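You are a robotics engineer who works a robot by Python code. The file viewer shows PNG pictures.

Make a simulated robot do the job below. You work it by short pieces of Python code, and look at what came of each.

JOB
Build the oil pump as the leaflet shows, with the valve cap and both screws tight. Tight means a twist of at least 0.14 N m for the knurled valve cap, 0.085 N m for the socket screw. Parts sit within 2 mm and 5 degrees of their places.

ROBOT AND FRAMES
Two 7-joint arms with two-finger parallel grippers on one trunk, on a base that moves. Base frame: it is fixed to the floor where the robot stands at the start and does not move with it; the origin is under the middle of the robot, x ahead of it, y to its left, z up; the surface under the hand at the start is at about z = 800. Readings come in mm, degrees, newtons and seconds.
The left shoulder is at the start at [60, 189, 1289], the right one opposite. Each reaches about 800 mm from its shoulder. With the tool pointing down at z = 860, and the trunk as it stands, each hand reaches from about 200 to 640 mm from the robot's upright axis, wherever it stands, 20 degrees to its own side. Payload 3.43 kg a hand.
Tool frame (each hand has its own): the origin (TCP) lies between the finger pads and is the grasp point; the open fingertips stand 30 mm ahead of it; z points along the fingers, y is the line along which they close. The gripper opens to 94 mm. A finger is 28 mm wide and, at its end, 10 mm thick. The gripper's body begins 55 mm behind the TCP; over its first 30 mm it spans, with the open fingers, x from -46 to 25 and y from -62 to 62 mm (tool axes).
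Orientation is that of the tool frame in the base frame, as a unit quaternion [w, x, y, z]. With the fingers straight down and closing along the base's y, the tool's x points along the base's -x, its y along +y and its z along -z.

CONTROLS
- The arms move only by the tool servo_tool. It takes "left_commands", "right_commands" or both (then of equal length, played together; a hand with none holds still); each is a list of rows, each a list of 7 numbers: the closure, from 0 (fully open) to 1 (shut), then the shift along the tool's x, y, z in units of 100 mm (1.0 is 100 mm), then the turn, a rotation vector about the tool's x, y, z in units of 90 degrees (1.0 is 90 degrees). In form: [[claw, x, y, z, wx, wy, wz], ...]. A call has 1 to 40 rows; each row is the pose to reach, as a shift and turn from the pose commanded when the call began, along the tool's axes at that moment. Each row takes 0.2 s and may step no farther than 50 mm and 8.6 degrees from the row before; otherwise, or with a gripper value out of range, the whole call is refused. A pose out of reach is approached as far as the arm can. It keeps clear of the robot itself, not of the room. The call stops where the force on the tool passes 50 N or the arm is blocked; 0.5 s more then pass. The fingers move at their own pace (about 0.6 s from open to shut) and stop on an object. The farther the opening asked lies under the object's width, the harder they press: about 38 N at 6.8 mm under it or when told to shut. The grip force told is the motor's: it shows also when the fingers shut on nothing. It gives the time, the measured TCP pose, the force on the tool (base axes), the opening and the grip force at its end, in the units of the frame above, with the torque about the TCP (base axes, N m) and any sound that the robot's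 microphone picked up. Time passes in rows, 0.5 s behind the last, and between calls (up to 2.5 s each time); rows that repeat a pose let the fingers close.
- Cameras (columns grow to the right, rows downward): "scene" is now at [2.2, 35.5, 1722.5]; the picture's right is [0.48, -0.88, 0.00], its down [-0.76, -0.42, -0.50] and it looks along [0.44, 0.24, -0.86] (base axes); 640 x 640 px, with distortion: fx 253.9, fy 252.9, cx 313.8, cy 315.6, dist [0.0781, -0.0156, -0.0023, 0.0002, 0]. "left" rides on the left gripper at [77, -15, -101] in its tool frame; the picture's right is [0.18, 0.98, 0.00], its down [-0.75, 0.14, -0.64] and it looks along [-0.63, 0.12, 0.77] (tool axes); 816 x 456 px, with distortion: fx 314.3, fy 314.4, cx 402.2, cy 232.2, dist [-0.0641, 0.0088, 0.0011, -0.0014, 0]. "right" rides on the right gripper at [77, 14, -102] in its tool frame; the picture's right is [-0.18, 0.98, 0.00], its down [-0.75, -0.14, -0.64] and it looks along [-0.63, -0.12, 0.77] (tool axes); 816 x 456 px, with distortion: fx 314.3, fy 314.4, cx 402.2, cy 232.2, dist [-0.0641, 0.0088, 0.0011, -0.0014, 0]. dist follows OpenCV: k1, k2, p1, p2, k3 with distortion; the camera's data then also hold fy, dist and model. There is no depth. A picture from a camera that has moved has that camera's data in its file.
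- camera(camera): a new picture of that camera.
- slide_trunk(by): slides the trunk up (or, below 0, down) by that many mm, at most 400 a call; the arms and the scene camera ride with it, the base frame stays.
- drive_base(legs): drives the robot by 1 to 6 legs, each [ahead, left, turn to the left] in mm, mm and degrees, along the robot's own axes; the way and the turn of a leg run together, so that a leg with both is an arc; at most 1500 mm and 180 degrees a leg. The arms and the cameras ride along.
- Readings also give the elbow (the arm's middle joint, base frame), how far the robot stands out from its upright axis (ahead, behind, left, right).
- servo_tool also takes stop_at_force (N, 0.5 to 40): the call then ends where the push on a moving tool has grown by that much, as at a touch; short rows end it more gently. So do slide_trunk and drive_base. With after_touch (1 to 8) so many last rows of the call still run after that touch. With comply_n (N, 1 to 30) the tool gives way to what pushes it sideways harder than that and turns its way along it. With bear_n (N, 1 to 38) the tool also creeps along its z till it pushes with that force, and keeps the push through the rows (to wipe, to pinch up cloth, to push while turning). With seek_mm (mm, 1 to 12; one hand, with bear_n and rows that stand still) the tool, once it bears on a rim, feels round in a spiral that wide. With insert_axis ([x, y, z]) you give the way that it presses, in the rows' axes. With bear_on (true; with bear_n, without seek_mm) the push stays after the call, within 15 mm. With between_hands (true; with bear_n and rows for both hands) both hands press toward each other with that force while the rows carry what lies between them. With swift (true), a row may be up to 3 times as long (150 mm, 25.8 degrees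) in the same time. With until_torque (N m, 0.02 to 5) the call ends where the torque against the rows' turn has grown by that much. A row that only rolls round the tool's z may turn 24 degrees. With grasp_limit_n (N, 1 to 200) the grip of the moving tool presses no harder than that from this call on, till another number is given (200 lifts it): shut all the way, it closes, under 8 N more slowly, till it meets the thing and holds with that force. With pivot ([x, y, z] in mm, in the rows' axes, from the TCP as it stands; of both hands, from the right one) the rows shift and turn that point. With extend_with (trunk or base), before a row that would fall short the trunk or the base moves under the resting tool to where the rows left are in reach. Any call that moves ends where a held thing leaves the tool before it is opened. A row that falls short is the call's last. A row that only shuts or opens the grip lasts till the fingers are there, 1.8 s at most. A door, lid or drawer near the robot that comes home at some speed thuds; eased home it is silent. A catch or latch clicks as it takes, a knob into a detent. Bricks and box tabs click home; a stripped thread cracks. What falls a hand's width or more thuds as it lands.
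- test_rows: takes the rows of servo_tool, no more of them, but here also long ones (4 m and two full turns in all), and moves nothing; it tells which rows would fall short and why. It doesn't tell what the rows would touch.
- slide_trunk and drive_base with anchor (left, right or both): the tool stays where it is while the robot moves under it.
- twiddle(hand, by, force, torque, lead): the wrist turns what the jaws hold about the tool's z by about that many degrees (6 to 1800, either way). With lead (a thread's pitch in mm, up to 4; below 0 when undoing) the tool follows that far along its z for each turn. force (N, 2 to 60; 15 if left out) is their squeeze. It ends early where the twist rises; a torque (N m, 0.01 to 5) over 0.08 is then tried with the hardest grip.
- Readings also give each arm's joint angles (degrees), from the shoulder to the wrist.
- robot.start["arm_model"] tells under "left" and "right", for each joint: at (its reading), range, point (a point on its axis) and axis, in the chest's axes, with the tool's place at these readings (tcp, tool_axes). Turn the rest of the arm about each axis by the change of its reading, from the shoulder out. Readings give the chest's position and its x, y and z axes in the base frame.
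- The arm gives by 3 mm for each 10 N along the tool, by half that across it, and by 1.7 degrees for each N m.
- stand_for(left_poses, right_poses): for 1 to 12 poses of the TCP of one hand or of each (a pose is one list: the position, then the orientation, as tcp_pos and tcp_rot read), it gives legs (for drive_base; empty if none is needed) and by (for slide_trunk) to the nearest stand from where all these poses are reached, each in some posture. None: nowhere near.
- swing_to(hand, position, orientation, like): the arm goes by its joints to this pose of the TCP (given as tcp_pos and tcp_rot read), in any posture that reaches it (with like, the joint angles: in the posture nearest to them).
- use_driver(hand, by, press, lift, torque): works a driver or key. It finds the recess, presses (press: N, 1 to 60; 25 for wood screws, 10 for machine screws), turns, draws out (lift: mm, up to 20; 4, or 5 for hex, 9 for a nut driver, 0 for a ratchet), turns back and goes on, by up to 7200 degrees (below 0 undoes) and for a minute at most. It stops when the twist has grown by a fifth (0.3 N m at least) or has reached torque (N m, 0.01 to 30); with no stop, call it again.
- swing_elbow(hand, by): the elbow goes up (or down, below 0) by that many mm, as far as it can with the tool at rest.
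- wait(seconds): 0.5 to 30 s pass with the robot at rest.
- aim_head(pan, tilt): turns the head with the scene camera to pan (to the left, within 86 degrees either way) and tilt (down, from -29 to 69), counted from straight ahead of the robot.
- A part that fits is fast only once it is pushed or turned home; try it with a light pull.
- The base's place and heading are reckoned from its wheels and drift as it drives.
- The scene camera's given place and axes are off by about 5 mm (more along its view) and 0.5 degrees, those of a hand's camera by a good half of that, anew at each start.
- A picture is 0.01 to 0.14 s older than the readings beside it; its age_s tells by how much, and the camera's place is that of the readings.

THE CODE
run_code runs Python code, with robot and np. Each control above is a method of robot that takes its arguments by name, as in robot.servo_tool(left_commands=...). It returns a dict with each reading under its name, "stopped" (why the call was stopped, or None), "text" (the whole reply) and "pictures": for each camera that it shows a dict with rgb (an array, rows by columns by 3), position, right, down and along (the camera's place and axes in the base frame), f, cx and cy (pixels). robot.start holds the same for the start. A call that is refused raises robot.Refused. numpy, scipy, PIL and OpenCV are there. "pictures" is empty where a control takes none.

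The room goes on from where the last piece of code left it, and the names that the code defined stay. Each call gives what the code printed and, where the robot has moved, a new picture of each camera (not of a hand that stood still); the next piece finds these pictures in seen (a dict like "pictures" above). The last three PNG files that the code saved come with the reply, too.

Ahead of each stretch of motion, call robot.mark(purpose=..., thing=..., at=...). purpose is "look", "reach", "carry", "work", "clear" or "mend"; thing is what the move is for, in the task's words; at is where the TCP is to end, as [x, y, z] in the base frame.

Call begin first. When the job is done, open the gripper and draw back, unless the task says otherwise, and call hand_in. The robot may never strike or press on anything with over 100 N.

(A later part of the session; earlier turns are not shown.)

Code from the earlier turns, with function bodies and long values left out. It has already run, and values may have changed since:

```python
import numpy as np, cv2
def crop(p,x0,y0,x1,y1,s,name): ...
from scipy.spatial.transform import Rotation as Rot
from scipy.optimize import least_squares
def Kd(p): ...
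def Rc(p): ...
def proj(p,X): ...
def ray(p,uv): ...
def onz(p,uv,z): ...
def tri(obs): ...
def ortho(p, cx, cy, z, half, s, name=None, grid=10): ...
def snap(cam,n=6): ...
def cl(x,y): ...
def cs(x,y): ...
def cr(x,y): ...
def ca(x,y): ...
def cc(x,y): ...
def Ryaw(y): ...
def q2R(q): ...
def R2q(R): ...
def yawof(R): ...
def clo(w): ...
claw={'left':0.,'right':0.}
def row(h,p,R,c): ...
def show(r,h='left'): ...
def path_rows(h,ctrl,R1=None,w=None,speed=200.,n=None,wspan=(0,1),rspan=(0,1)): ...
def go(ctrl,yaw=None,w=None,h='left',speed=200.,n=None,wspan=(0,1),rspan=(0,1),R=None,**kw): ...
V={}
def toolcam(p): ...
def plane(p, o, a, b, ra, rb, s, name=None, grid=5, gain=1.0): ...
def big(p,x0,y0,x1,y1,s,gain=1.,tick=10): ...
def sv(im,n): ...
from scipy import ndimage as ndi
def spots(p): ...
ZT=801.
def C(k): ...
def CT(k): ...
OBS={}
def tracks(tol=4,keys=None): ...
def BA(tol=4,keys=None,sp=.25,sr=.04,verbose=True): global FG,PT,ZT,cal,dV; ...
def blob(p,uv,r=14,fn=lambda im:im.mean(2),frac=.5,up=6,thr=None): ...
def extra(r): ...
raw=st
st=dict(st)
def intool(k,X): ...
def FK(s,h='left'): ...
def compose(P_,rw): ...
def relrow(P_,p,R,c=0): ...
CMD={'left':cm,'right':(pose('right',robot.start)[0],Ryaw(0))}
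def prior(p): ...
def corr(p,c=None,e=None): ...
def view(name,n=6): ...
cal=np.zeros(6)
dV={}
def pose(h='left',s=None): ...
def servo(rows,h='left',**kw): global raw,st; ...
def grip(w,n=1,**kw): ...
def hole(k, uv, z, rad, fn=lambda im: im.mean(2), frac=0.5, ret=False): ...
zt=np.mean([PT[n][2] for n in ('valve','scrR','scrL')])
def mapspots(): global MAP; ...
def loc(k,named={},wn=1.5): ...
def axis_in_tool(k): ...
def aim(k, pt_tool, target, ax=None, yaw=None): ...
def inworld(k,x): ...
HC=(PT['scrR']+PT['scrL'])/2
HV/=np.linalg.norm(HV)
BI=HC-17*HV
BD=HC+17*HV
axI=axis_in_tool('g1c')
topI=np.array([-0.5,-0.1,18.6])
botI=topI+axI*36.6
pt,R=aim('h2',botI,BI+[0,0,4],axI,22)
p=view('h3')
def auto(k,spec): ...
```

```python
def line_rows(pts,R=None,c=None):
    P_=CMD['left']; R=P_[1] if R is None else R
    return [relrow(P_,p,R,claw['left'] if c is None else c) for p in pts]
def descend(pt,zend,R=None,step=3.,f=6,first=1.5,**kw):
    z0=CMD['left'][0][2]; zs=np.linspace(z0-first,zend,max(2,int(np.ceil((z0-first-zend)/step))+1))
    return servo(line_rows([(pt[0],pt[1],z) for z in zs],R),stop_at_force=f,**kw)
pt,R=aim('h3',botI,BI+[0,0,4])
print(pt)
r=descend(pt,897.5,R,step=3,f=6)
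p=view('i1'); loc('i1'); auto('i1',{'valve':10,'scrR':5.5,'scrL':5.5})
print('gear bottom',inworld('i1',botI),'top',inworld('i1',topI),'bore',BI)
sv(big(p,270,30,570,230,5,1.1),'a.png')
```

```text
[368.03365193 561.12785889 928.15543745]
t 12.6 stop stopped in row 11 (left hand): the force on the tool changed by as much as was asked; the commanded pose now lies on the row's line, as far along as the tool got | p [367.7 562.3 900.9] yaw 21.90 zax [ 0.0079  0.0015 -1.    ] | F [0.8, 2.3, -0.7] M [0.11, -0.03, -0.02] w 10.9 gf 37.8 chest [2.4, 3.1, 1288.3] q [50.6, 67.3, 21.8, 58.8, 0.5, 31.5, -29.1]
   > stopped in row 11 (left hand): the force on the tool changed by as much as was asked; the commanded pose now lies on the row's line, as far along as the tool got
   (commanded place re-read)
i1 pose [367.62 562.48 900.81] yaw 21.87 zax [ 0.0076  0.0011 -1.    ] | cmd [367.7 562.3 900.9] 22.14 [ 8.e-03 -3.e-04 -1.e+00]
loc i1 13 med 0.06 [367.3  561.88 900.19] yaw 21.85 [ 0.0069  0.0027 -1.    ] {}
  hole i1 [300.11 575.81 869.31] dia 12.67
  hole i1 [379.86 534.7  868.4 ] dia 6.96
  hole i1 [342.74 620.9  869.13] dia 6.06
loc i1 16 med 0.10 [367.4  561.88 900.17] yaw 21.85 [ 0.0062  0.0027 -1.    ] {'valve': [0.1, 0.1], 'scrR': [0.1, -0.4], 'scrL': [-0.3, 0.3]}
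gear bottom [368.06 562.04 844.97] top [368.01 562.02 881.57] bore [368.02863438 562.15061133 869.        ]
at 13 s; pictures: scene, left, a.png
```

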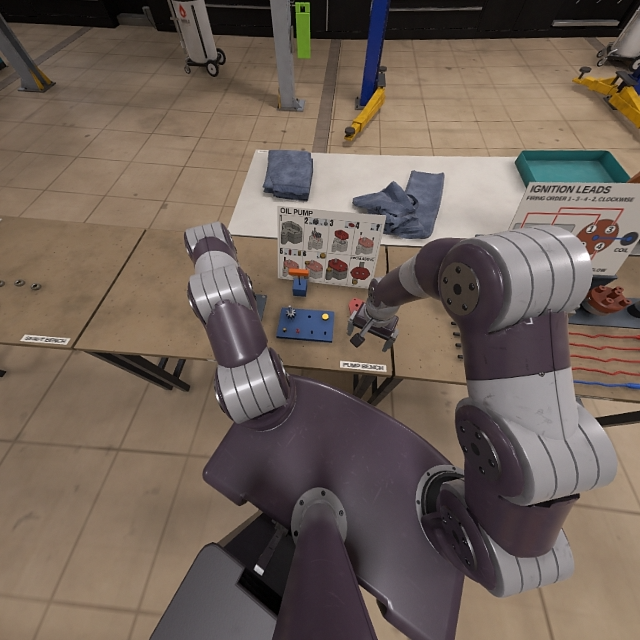

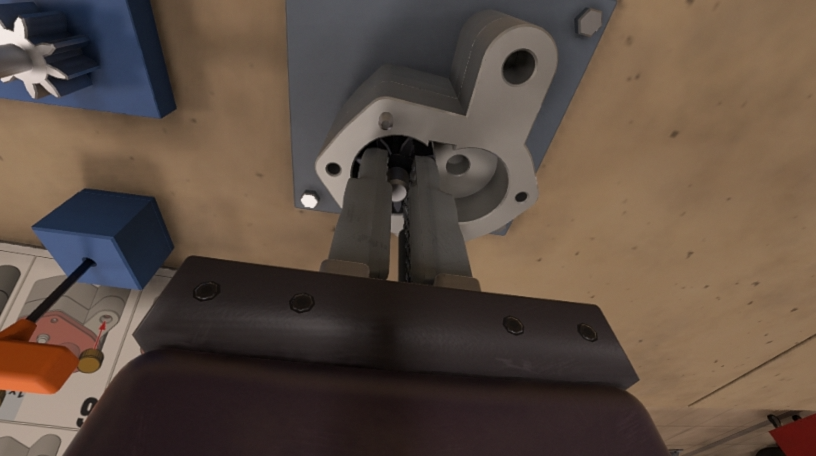

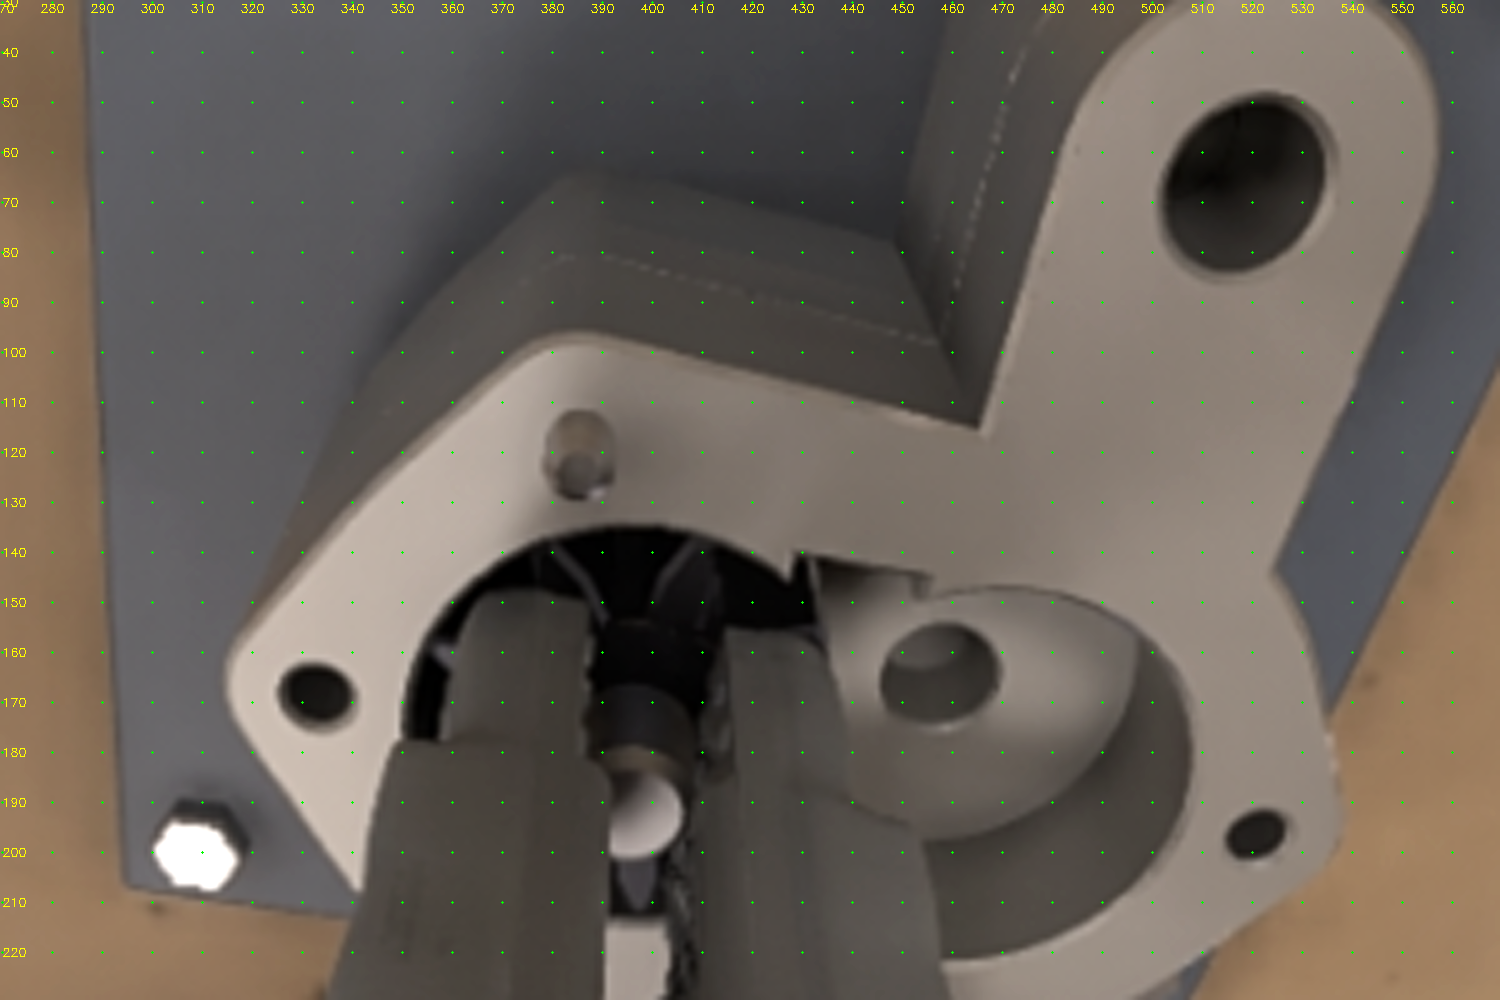

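```python
CMD['left']=(np.array([pt[0],pt[1],900.6]),CMD['left'][1])
def descend(pt,zend,R=None,step=3.,f=6,first=1.5,**kw):
    z0=CMD['left'][0][2]; zs=np.linspace(z0-first,zend,max(2,int(np.ceil((z0-first-zend)/step))+1))
    r=servo(line_rows([(pt[0],pt[1],z) for z in zs],R),stop_at_force=f,**kw)
    if r['stopped']: CMD['left']=(np.array([pt[0],pt[1],CMD['left'][0][2]]),CMD['left'][1])
    return r
robot.mark(purpose='clear',thing='dark gear',at=[368,562,900.5])
grip(24)
p=view('i1o')
robot.mark(purpose='reach',thing='light gear',at=[420.7,380.4,893])
c=CMD['left'][0]
go([(c[0],c[1],925),(c[0],c[1],962),(421.8,380.2,962),(421.8,380.2,925),(421.8,380.2,891.5)],yaw=0,w=28,speed=190,rspan=(.15,.85))
p=view('g2'); loc('g2'); print(intool('g2',PT['drive0']))
sv(big(p,320,80,490,250,6,1.2),'a.png')
zf=intool('g2',[420.7,380.4,840.7])[2]
sv(plane(CT('g2'),(0,0,zf),(0,1,0),(-1,0,0),(-30,30),(-30,30),14),'b.png')
```

```text
t 13.1 stop None | p [366.1 560.6 900.7] yaw 21.90 zax [ 6.3e-03 -8.0e-04 -1.0e+00] | F [-1.8, 0.6, 1.8] M [-0.07, 0.07, 0.02] w 23.9 gf 0.1 chest [2.0, 2.3, 1288.4] q [50.5, 67.4, 21.8, 58.8, 0.5, 31.7, -29.1]
   > left_mean force: [-0.25, 1.38, 1.02]
   > right_mean force: [0.3, 0.33, -0.04]
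i1o pose [366.36 560.86 900.68] yaw 21.86 zax [ 0.0056 -0.0011 -1.    ] | cmd [368.03 561.13 900.6 ] 22.14 [ 8.e-03 -3.e-04 -1.e+00]
t 16.0 stop None | p [418.8 379.7 891. ] yaw 0.11 zax [ 0.    -0.004 -1.   ] | F [-0.1, -0.1, -0.1] M [-0.01, -0.01, -0.01] w 26.8 gf 0.1 chest [3.8, 1.2, 1289.9] q [27.9, 56.4, 32.6, 73.6, 0.3, 17.4, -28.1]
g2 pose [419.47 380.38 891.09] yaw 0.04 zax [-0.0018 -0.0035 -1.    ] | cmd [421.8 380.2 891.5] -0.00 [-0.  0. -1.]
loc g2 12 med 0.09 [420.05 380.14 891.38] yaw -0.00 [-0.0024 -0.0026 -1.    ] {}
[-0.71  0.29  6.6 ]
at 16 s; pictures: scene, left, a.png, b.png
```

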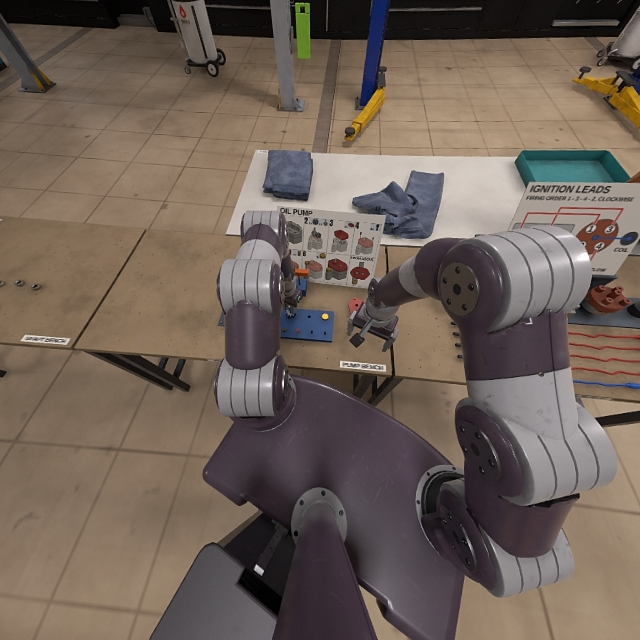

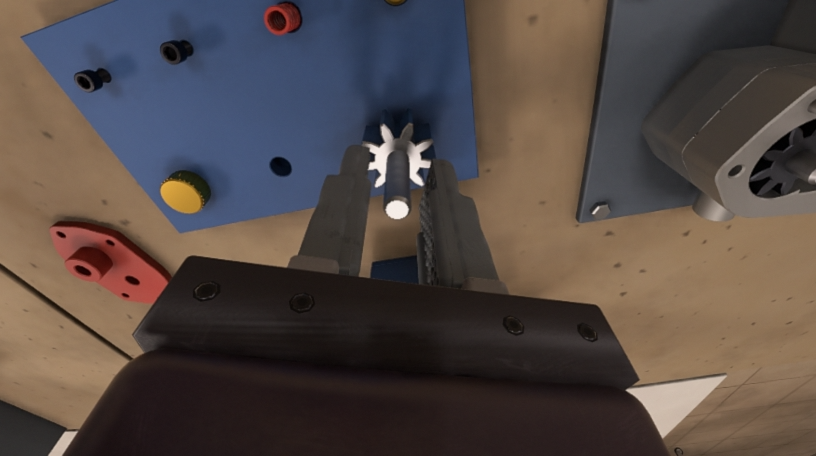

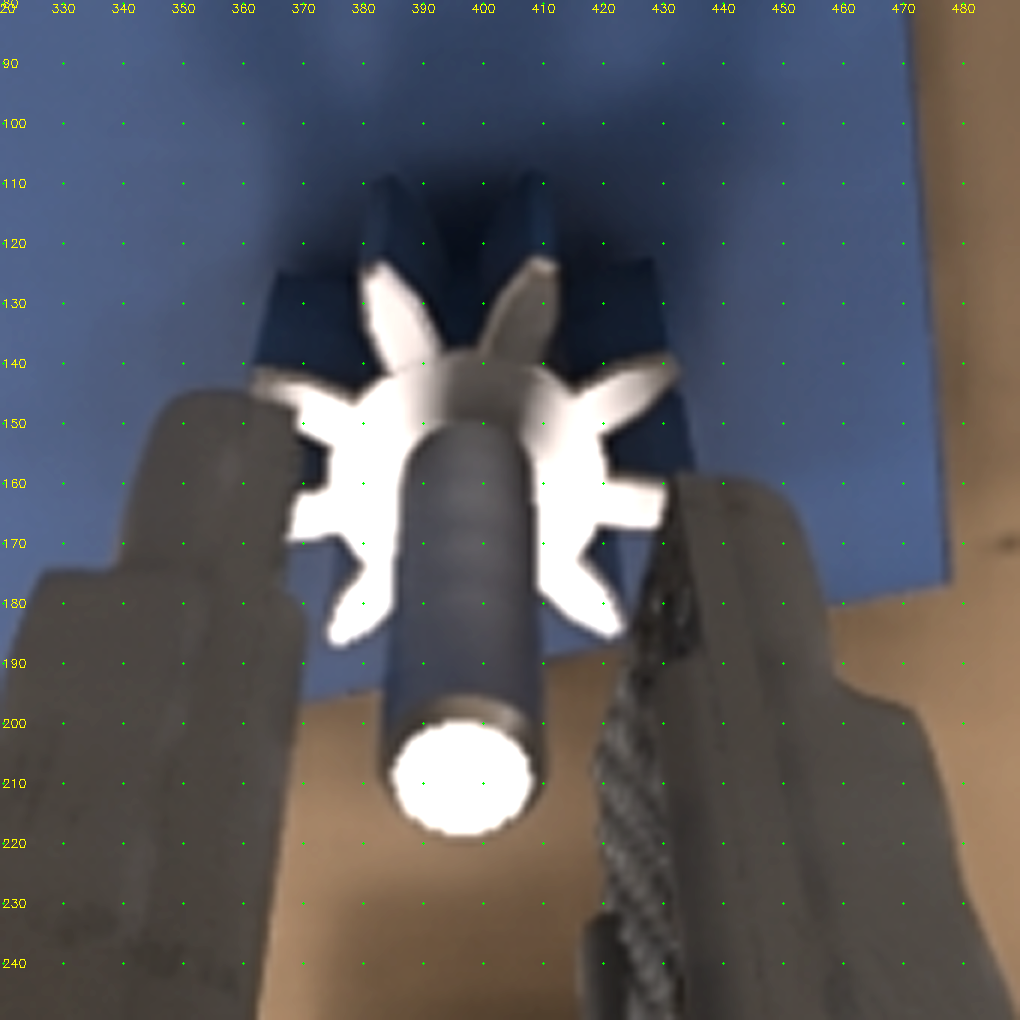

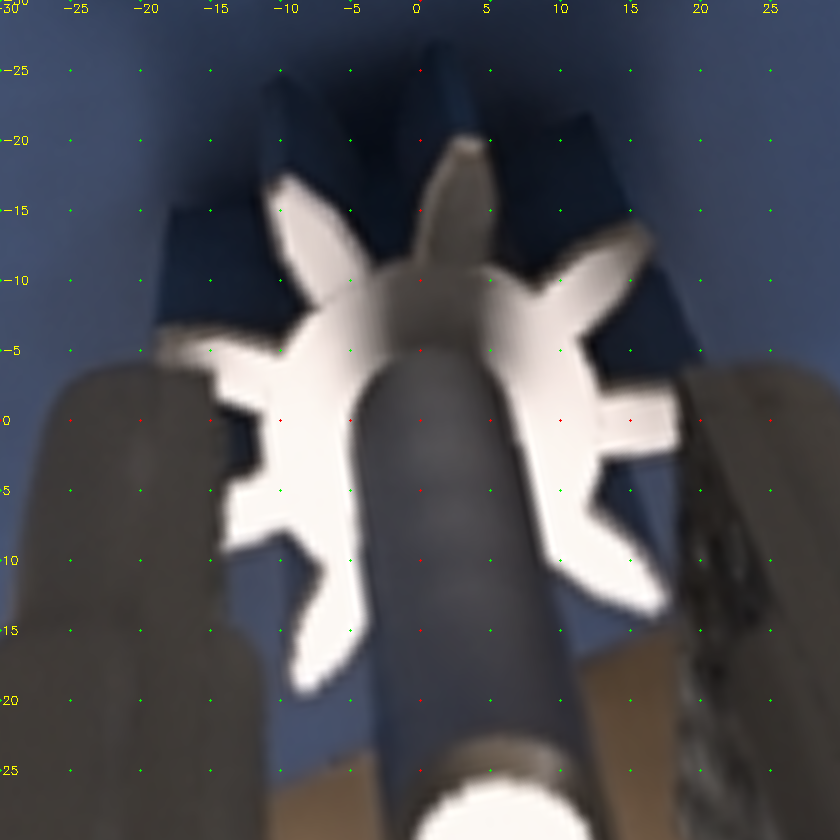

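```python
OBS['drive0']['g2']=hole('g2',(396.5,209),884.7,7.5,frac=.7)
robot.mark(purpose='reach',thing='light gear',at=[420.7,380.7,891.4])
servo([[1,-0.004,0.006,0,0,0,0]])
p=view('g2c'); loc('g2c')
if 7<raw['left_grip_width']<15:
    robot.mark(purpose='carry',thing='light gear',at=[354.7,593.4,919.5])
    c=CMD['left'][0]; t=(355,592.6)
    go([(c[0],c[1],930),(c[0],c[1],1012),(t[0],t[1],1012),(t[0],t[1],985),(t[0],t[1],950)],yaw=21.5,speed=190,rspan=(.15,.85))
    p=view('h4'); loc('h4'); auto('h4',{'valve':10,'scrR':5.5,'scrL':5.5})
    sv(big(p,270,30,520,230,5,1.2),'a.png')
    sv(np.hstack([plane(CT('h4'),(0,0,50.6),(0,1,0),(-1,0,0),(-30,30),(-30,30),12),plane(CT('g2c'),(0,0,50.6),(0,1,0),(-1,0,0),(-30,30),(-30,30),12)]),'b.png')
    sv(np.clip(ortho(C('h4'),BI[0],BI[1],868.6,30,14,None,5)*1.5,0,255).astype(np.uint8),'c.png')
```

```text
hole g2 [421.32 381.07 884.7 ] dia 9.23
t 16.5 stop None | p [420.6 380.6 891.6] yaw 0.11 zax [ 0.    -0.004 -1.   ] | F [0.6, -0.1, 0.7] M [-0.04, 0.0, 0.03] w 11.0 gf 38.5 chest [3.7, 1.2, 1289.9] q [28.0, 56.6, 32.5, 73.4, 0.5, 17.6, -28.4]
g2c pose [420.37 381.63 891.63] yaw 0.11 zax [-0.0012 -0.0038 -1.    ] | cmd [422.2 380.8 891.5] -0.00 [-0.  0. -1.]
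loc g2c 13 med 0.09 [420.38 380.84 891.02] yaw 0.01 [-0.0025 -0.0038 -1.    ] {}
t 20.1 stop None | p [353.8 593.  949.5] yaw 21.43 zax [ 0.0023 -0.0016 -1.    ] | F [0.5, -1.1, -1.5] M [-0.01, -0.02, 0.01] w 11.0 gf 38.3 chest [1.5, 3.9, 1289.8] q [54.0, 62.5, 20.3, 59.1, 0.3, 38.1, -32.9]
h4 pose [353.56 593.74 950.16] yaw 21.38 zax [ 0.0014 -0.0034 -1.    ] | cmd [355.  592.6 950. ] 21.50 [ 0.  0. -1.]
loc h4 20 med 0.12 [353.34 593.41 950.09] yaw 21.31 [ 0.0011 -0.0032 -1.    ] {}
  hole h4 [299.92 576.33 869.31] dia 12.67
  hole h4 [379.55 534.83 868.4 ] dia 6.76
  hole h4 [342.72 621.27 869.13] dia 6.58
loc h4 23 med 0.09 [353.59 593.15 950.11] yaw 21.33 [ 3.0e-04 -2.8e-03 -1.0e+00] {'valve': [-0.5, -0.1], 'scrR': [0.1, 0.0], 'scrL': [-0.3, 0.1]}
at 20 s; pictures: scene, left, a.png, b.png, c.png
```

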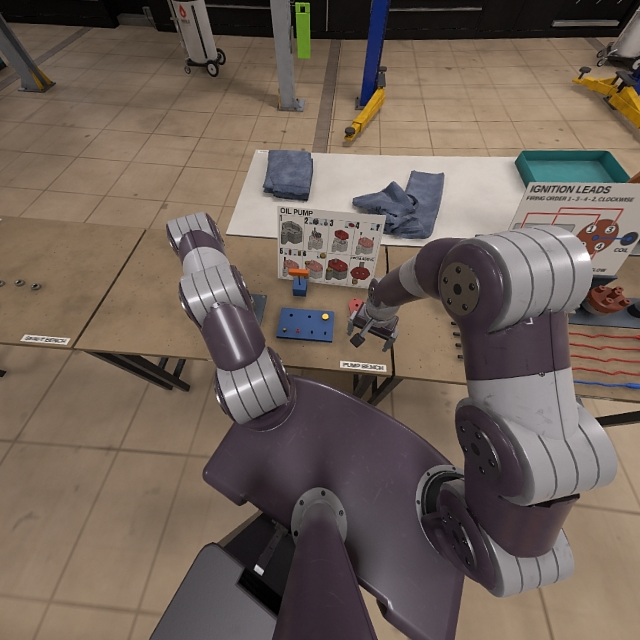

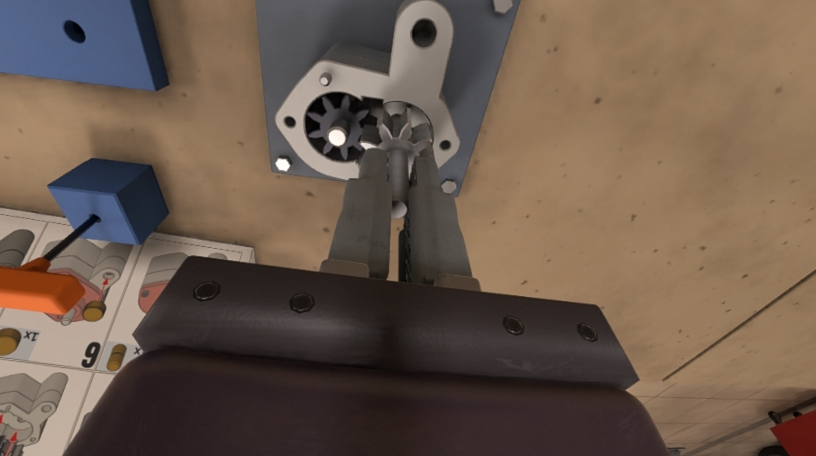

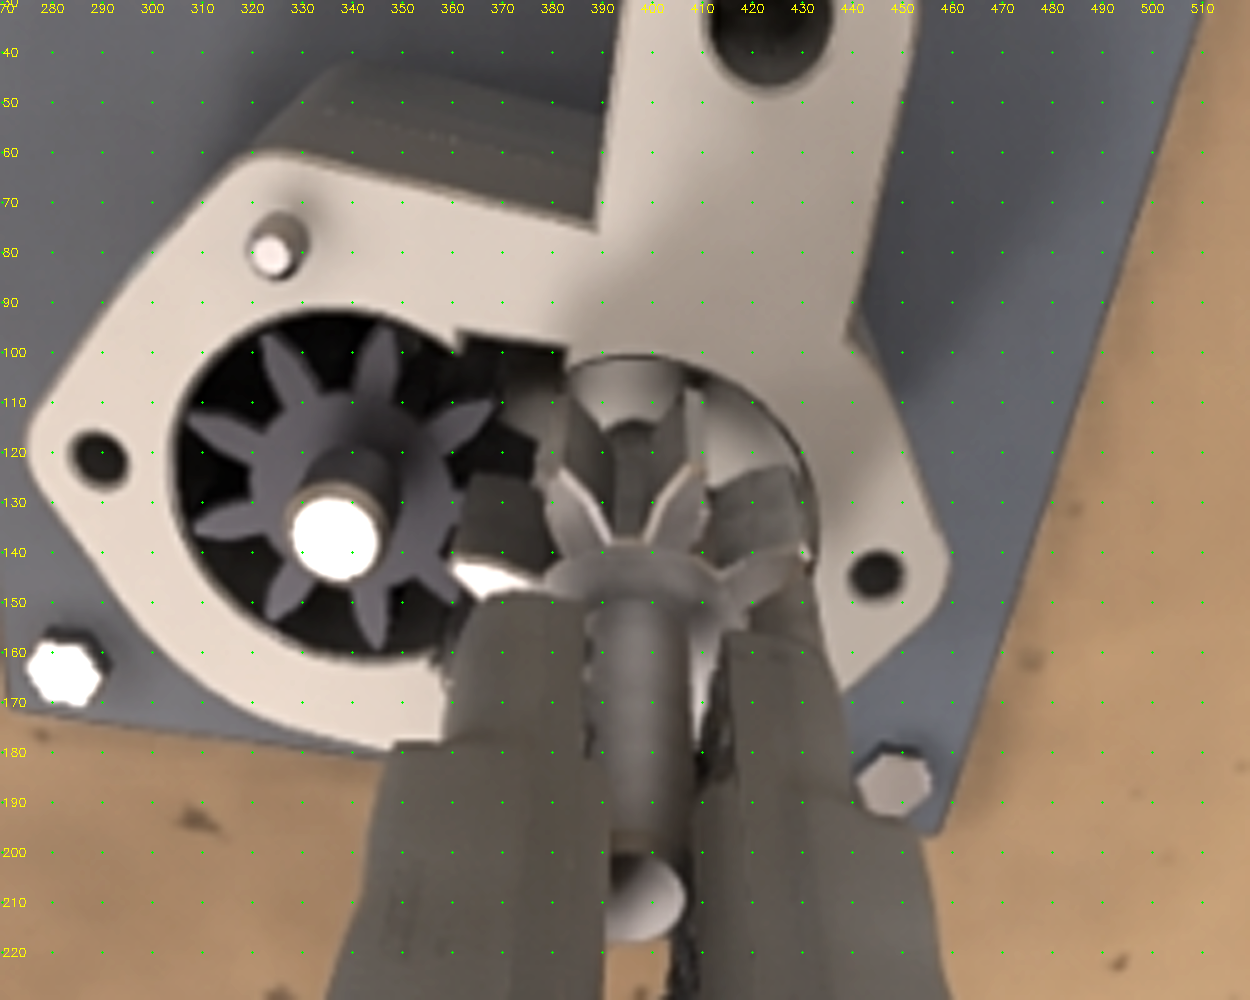

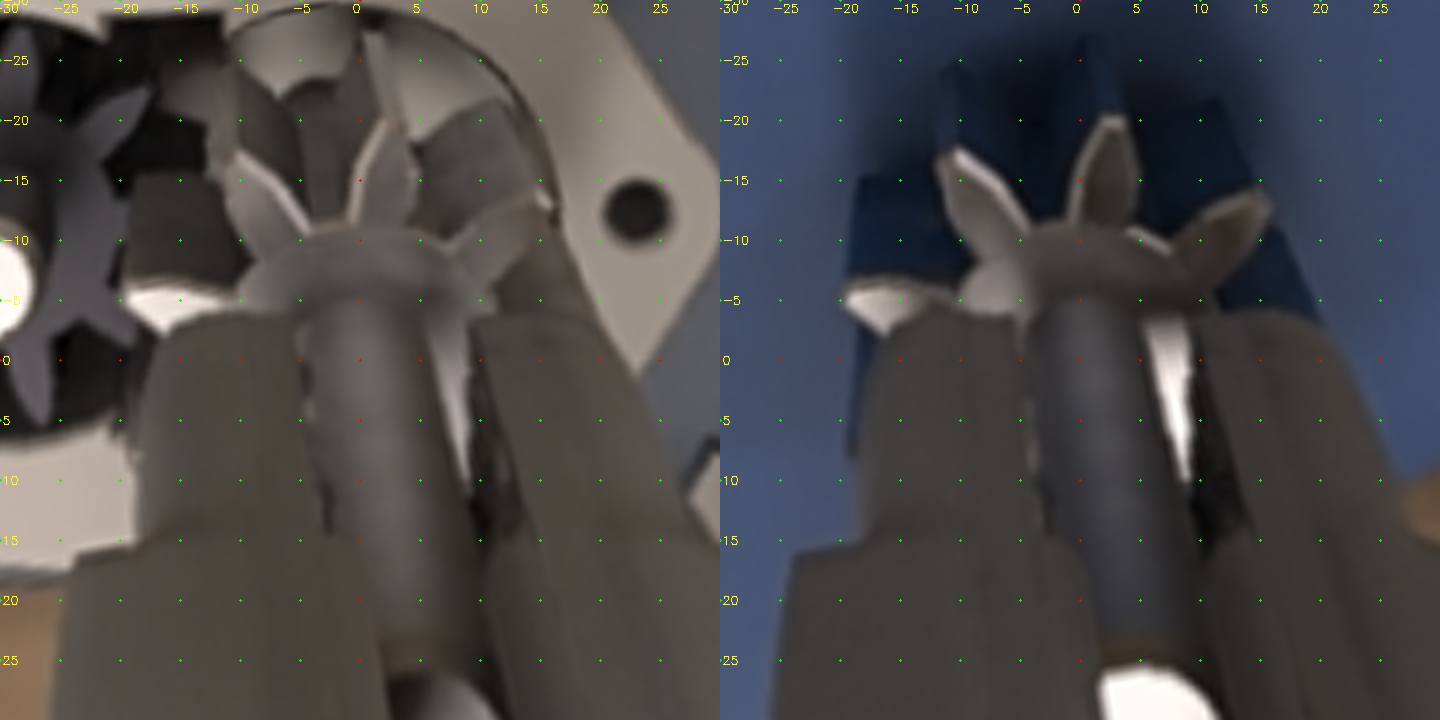

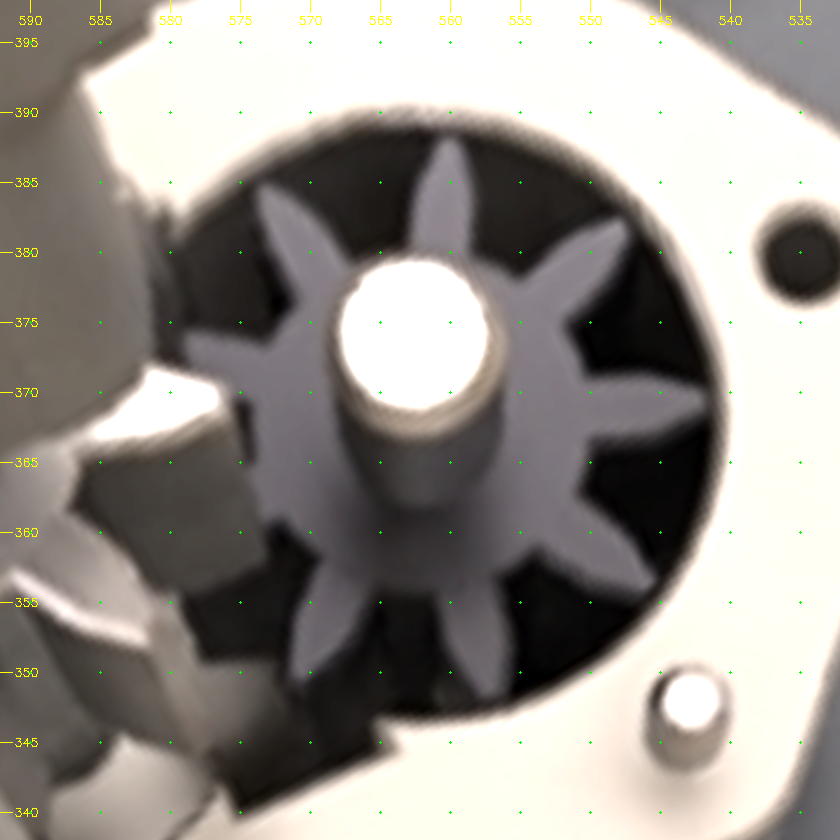

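```python
axD=axis_in_tool('g2c'); botD=np.array([-0.3,0.2,50.6])+axD*23.8
print(axD,botD,inworld('h4',botD),BD)
pt,R=aim('h4',botD,BD+[-0.1,0.05,5],None,19.4)
print(pt)
r=descend(pt,916.5,R,step=3,f=6)
p=view('i2'); loc('i2'); auto('i2',{'valve':10,'scrR':5.5,'scrL':5.5})
print('gear bottom',inworld('i2',botD),'bore',BD)
sv(big(p,250,30,520,230,5,1.1),'a.png')
```

```text
[-0.00253128  0.00379199  0.99998961] [-0.36024456  0.29024927 74.39975264] [353.84 593.34 875.71] [354.72833523 593.44121763 869.        ]
[355.78537722 592.75808804 948.29333143]
t 23.3 stop stopped in row 12 (left hand): the force on the tool changed by as much as was asked; the commanded pose now lies on the row's line, as far along as the tool got | p [355.6 593.1 919.2] yaw 19.45 zax [-0.0036 -0.0026 -1.    ] | F [-0.1, 2.0, -2.3] M [0.13, 0.03, -0.02] w 11.0 gf 38.4 chest [1.4, 4.1, 1289.7] q [53.7, 67.9, 19.7, 55.4, -0.3, 37.1, -34.1]
   > stopped in row 12 (left hand): the force on the tool changed by as much as was asked; the commanded pose now lies on the row's line, as far along as the tool got
   (commanded place re-read)
i2 pose [354.94 593.48 919.74] yaw 19.36 zax [-0.005  -0.0025 -1.    ] | cmd [355.79 592.76 919.2 ] 19.57 [ 0. -0. -1.]
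loc i2 14 med 0.13 [354.75 593.25 918.77] yaw 19.31 [-0.0052 -0.     -1.    ] {}
  hole i2 [300.   576.17 869.31] dia 12.68
  hole i2 [379.8  534.81 868.4 ] dia 7.05
  hole i2 [342.71 621.06 869.13] dia 6.36
loc i2 17 med 0.19 [354.96 593.04 918.72] yaw 19.33 [-6.5e-03  6.0e-04 -1.0e+00] {'valve': [-0.3, -0.1], 'scrR': [0.1, -0.3], 'scrL': [-0.1, 0.3]}
gear bottom [354.72 593.47 844.32] bore [354.72833523 593.44121763 869.        ]
at 23 s; pictures: scene, left, a.png
```

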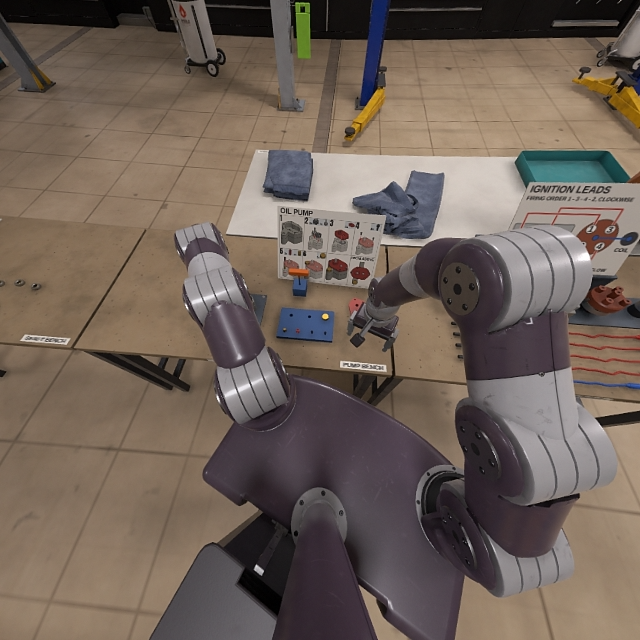

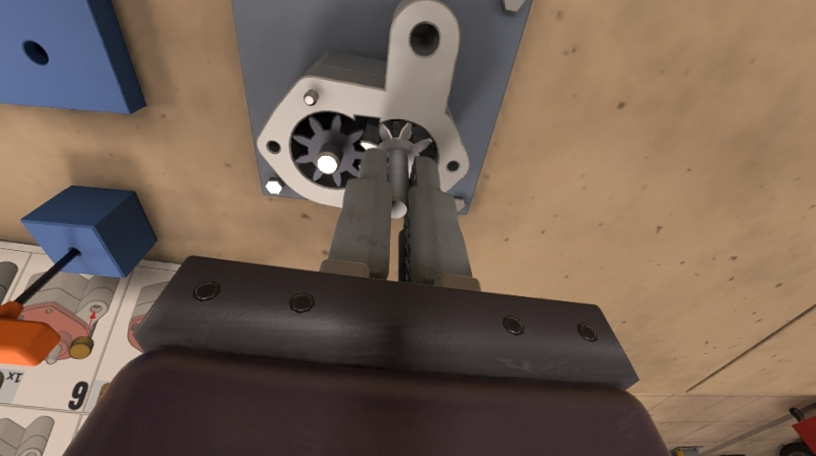

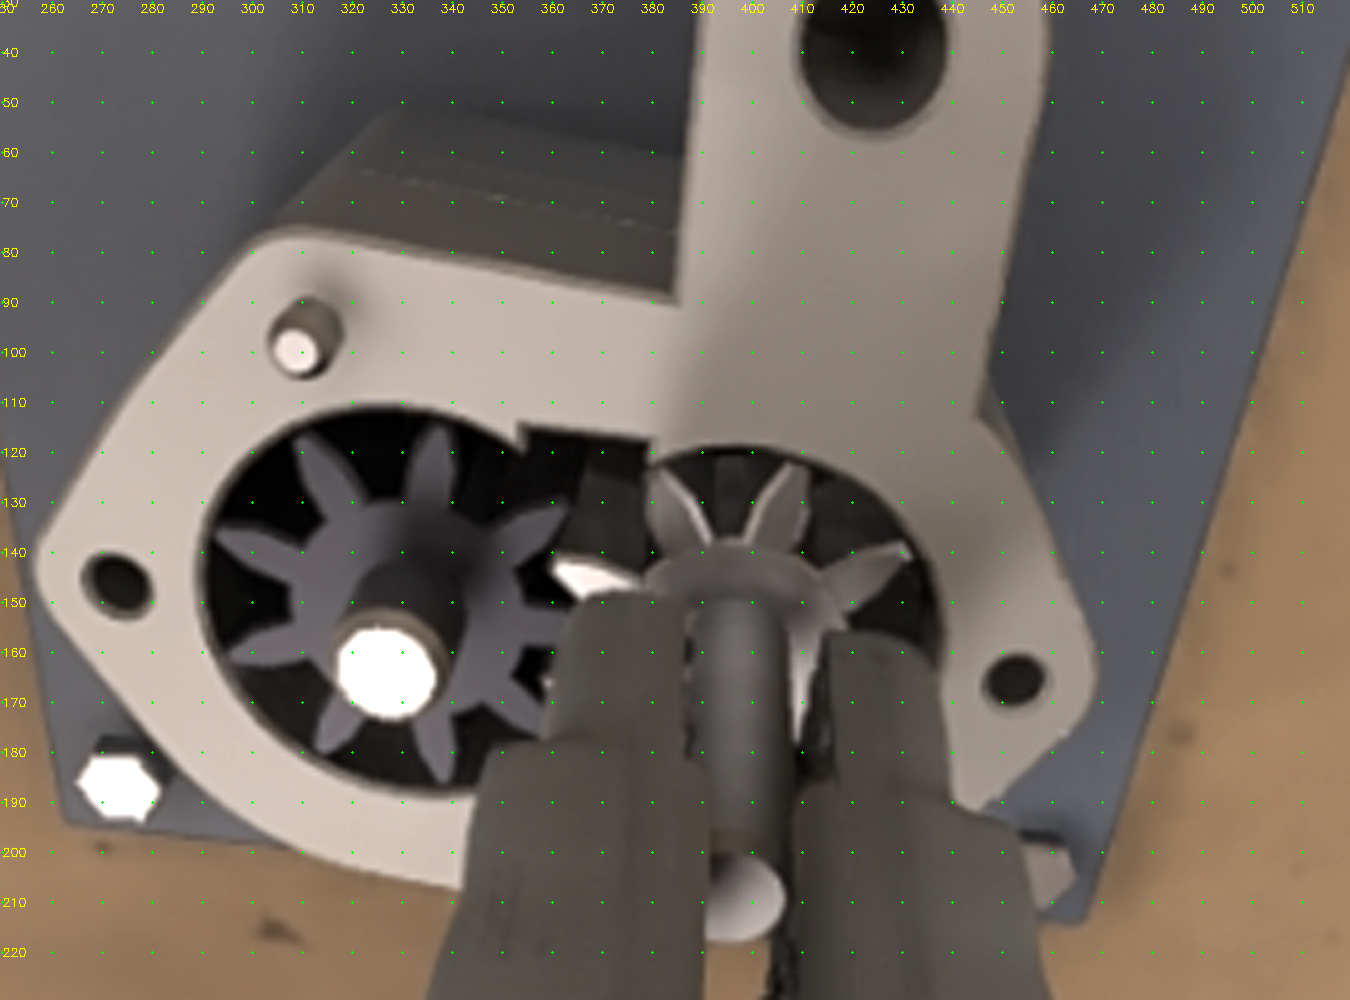

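```python
sv(np.hstack([ortho(C('g2'),585,152,807,60,6,None,10),ortho(C('h1'),585,152,807,60,6,None,10)]),'a.png')
sv(np.hstack([big(V['g2'],40,210,180,310,5),big(V['h1'],125,175,265,275,5)]),'b.png')
OBS['dowA']={'h4':hole('h4',(324,80.5),874.5,3),'i2':hole('i2',(308.8,99.5),874.5,3),'h3':(386,100.5),'h2':(392,84.5)}
OBS['idler1']={'h4':hole('h4',(336.5,137),881.6,7),'i2':hole('i2',(327,164),881.6,7)}
for n in('dowA','idler1'): print(n,tri([(C(k),uv) for k,uv in OBS[n].items()]))
print(onz(C('h2'),(445,181.5),874.5))
```

```text
hole h4 [346.05 543.09 874.5 ] dia 3.65
  hole i2 [346.09 543.18 874.5 ] dia 3.60
  hole h4 [367.98 562.08 881.6 ] dia 9.57
  hole i2 [368.15 562.08 881.6 ] dia 9.52
dowA (array([345.6, 543.3, 876. ]), [array([0.1, 0. ]), array([-0.2,  0. ]), array([ 0.1, -0.1]), array([-0. ,  0.1])])
idler1 (array([367.2, 562. , 883.3]), [array([0., 0.]), array([-0., -0.])])
[380.34998861 607.35589346 874.5       ]
at 23 s; pictures: a.png, b.png
```

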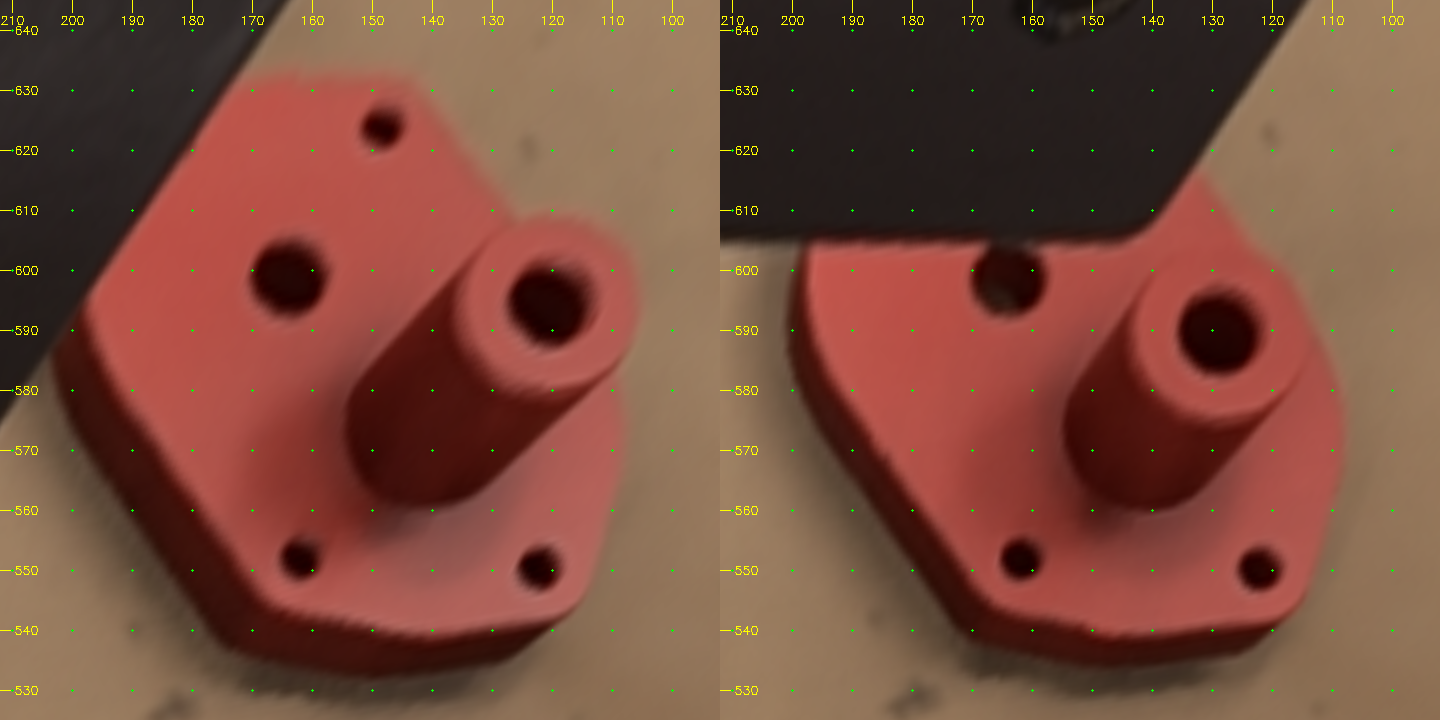

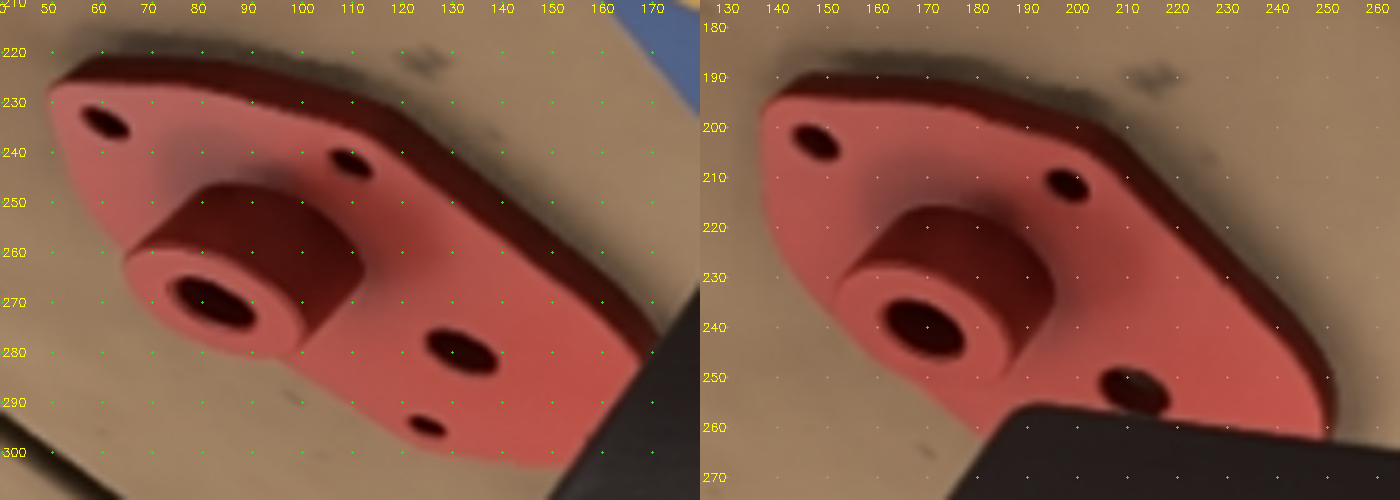

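```python
robot.mark(purpose='clear',thing='light gear',at=[355,593,919])
grip(26)
p=view('i2o')
c=CMD['left'][0]; t=(573.8,141.2)
rl=path_rows('left',[(c[0],c[1],955),(c[0],c[1],990),(t[0],t[1],945),(t[0],t[1],885),(t[0],t[1],841)],Ryaw(130.6),48,speed=230,n=26,rspan=(.08,.94),wspan=(.2,.8))
rr=path_rows('right',[(346,-110,1082.5)],None,None,n=12); rr+= [rr[-1]]*(len(rl)-len(rr))
tr=robot.test_rows(left_commands=rl,right_commands=rr)['text']; print(tr)
if tr.startswith('every'):
    robot.mark(purpose='reach',thing='cover',at=[573,141,841])
    servo(rl,right_commands=rr); CMD['right']=compose(CMD['right'],rr[-1])
    p=view('g3'); loc('g3')
    sv(big(p,230,60,530,260,5,1.1),'a.png')
    sv(ortho(C('g3'),585,152,807,60,9,None,5),'b.png')
```

```text
t 23.9 stop None | p [355.6 591.9 918.3] yaw 19.45 zax [-0.0036 -0.0026 -1.    ] | F [-0.2, -0.6, 0.3] M [0.01, 0.03, 0.0] w 26.1 gf 0.1 chest [1.6, 3.5, 1289.8] q [53.7, 67.9, 19.8, 55.4, -0.4, 37.0, -34.1]
   > left_mean force: [-0.64, 0.46, -0.45]
   > right_mean force: [0.14, -0.07, 0.02]
i2o pose [355.05 592.1  918.47] yaw 19.40 zax [-0.0052 -0.0027 -1.    ] | cmd [355.79 592.76 919.2 ] 19.57 [ 0. -0. -1.]
every row is in reach
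t 30.0 stop None | p [571.9 141.2 841.5] yaw 130.71 zax [-0.0035 -0.0028 -1.    ] | F [0.1, -0.1, 0.8] M [0.02, -0.01, 0.01] w 47.2 gf 0.0 chest [4.0, 1.0, 1289.1] q [-5.3, 89.3, 11.8, 37.4, 0.1, 41.7, 136.0]
   > right joints allow a turn about the tool's z of: [150.0, -180.0]
g3 pose [572.21 141.45 841.04] yaw 130.73 zax [-0.0041 -0.0026 -1.    ] | cmd [573.8 141.2 841. ] 130.60 [ 0. -0. -1.]
loc g3 1 med 0.06 [572.95 141.1  840.2 ] yaw 130.73 [-0.0036 -0.0028 -1.    ] {}
at 30 s; pictures: scene, right, left, a.png, b.png
```

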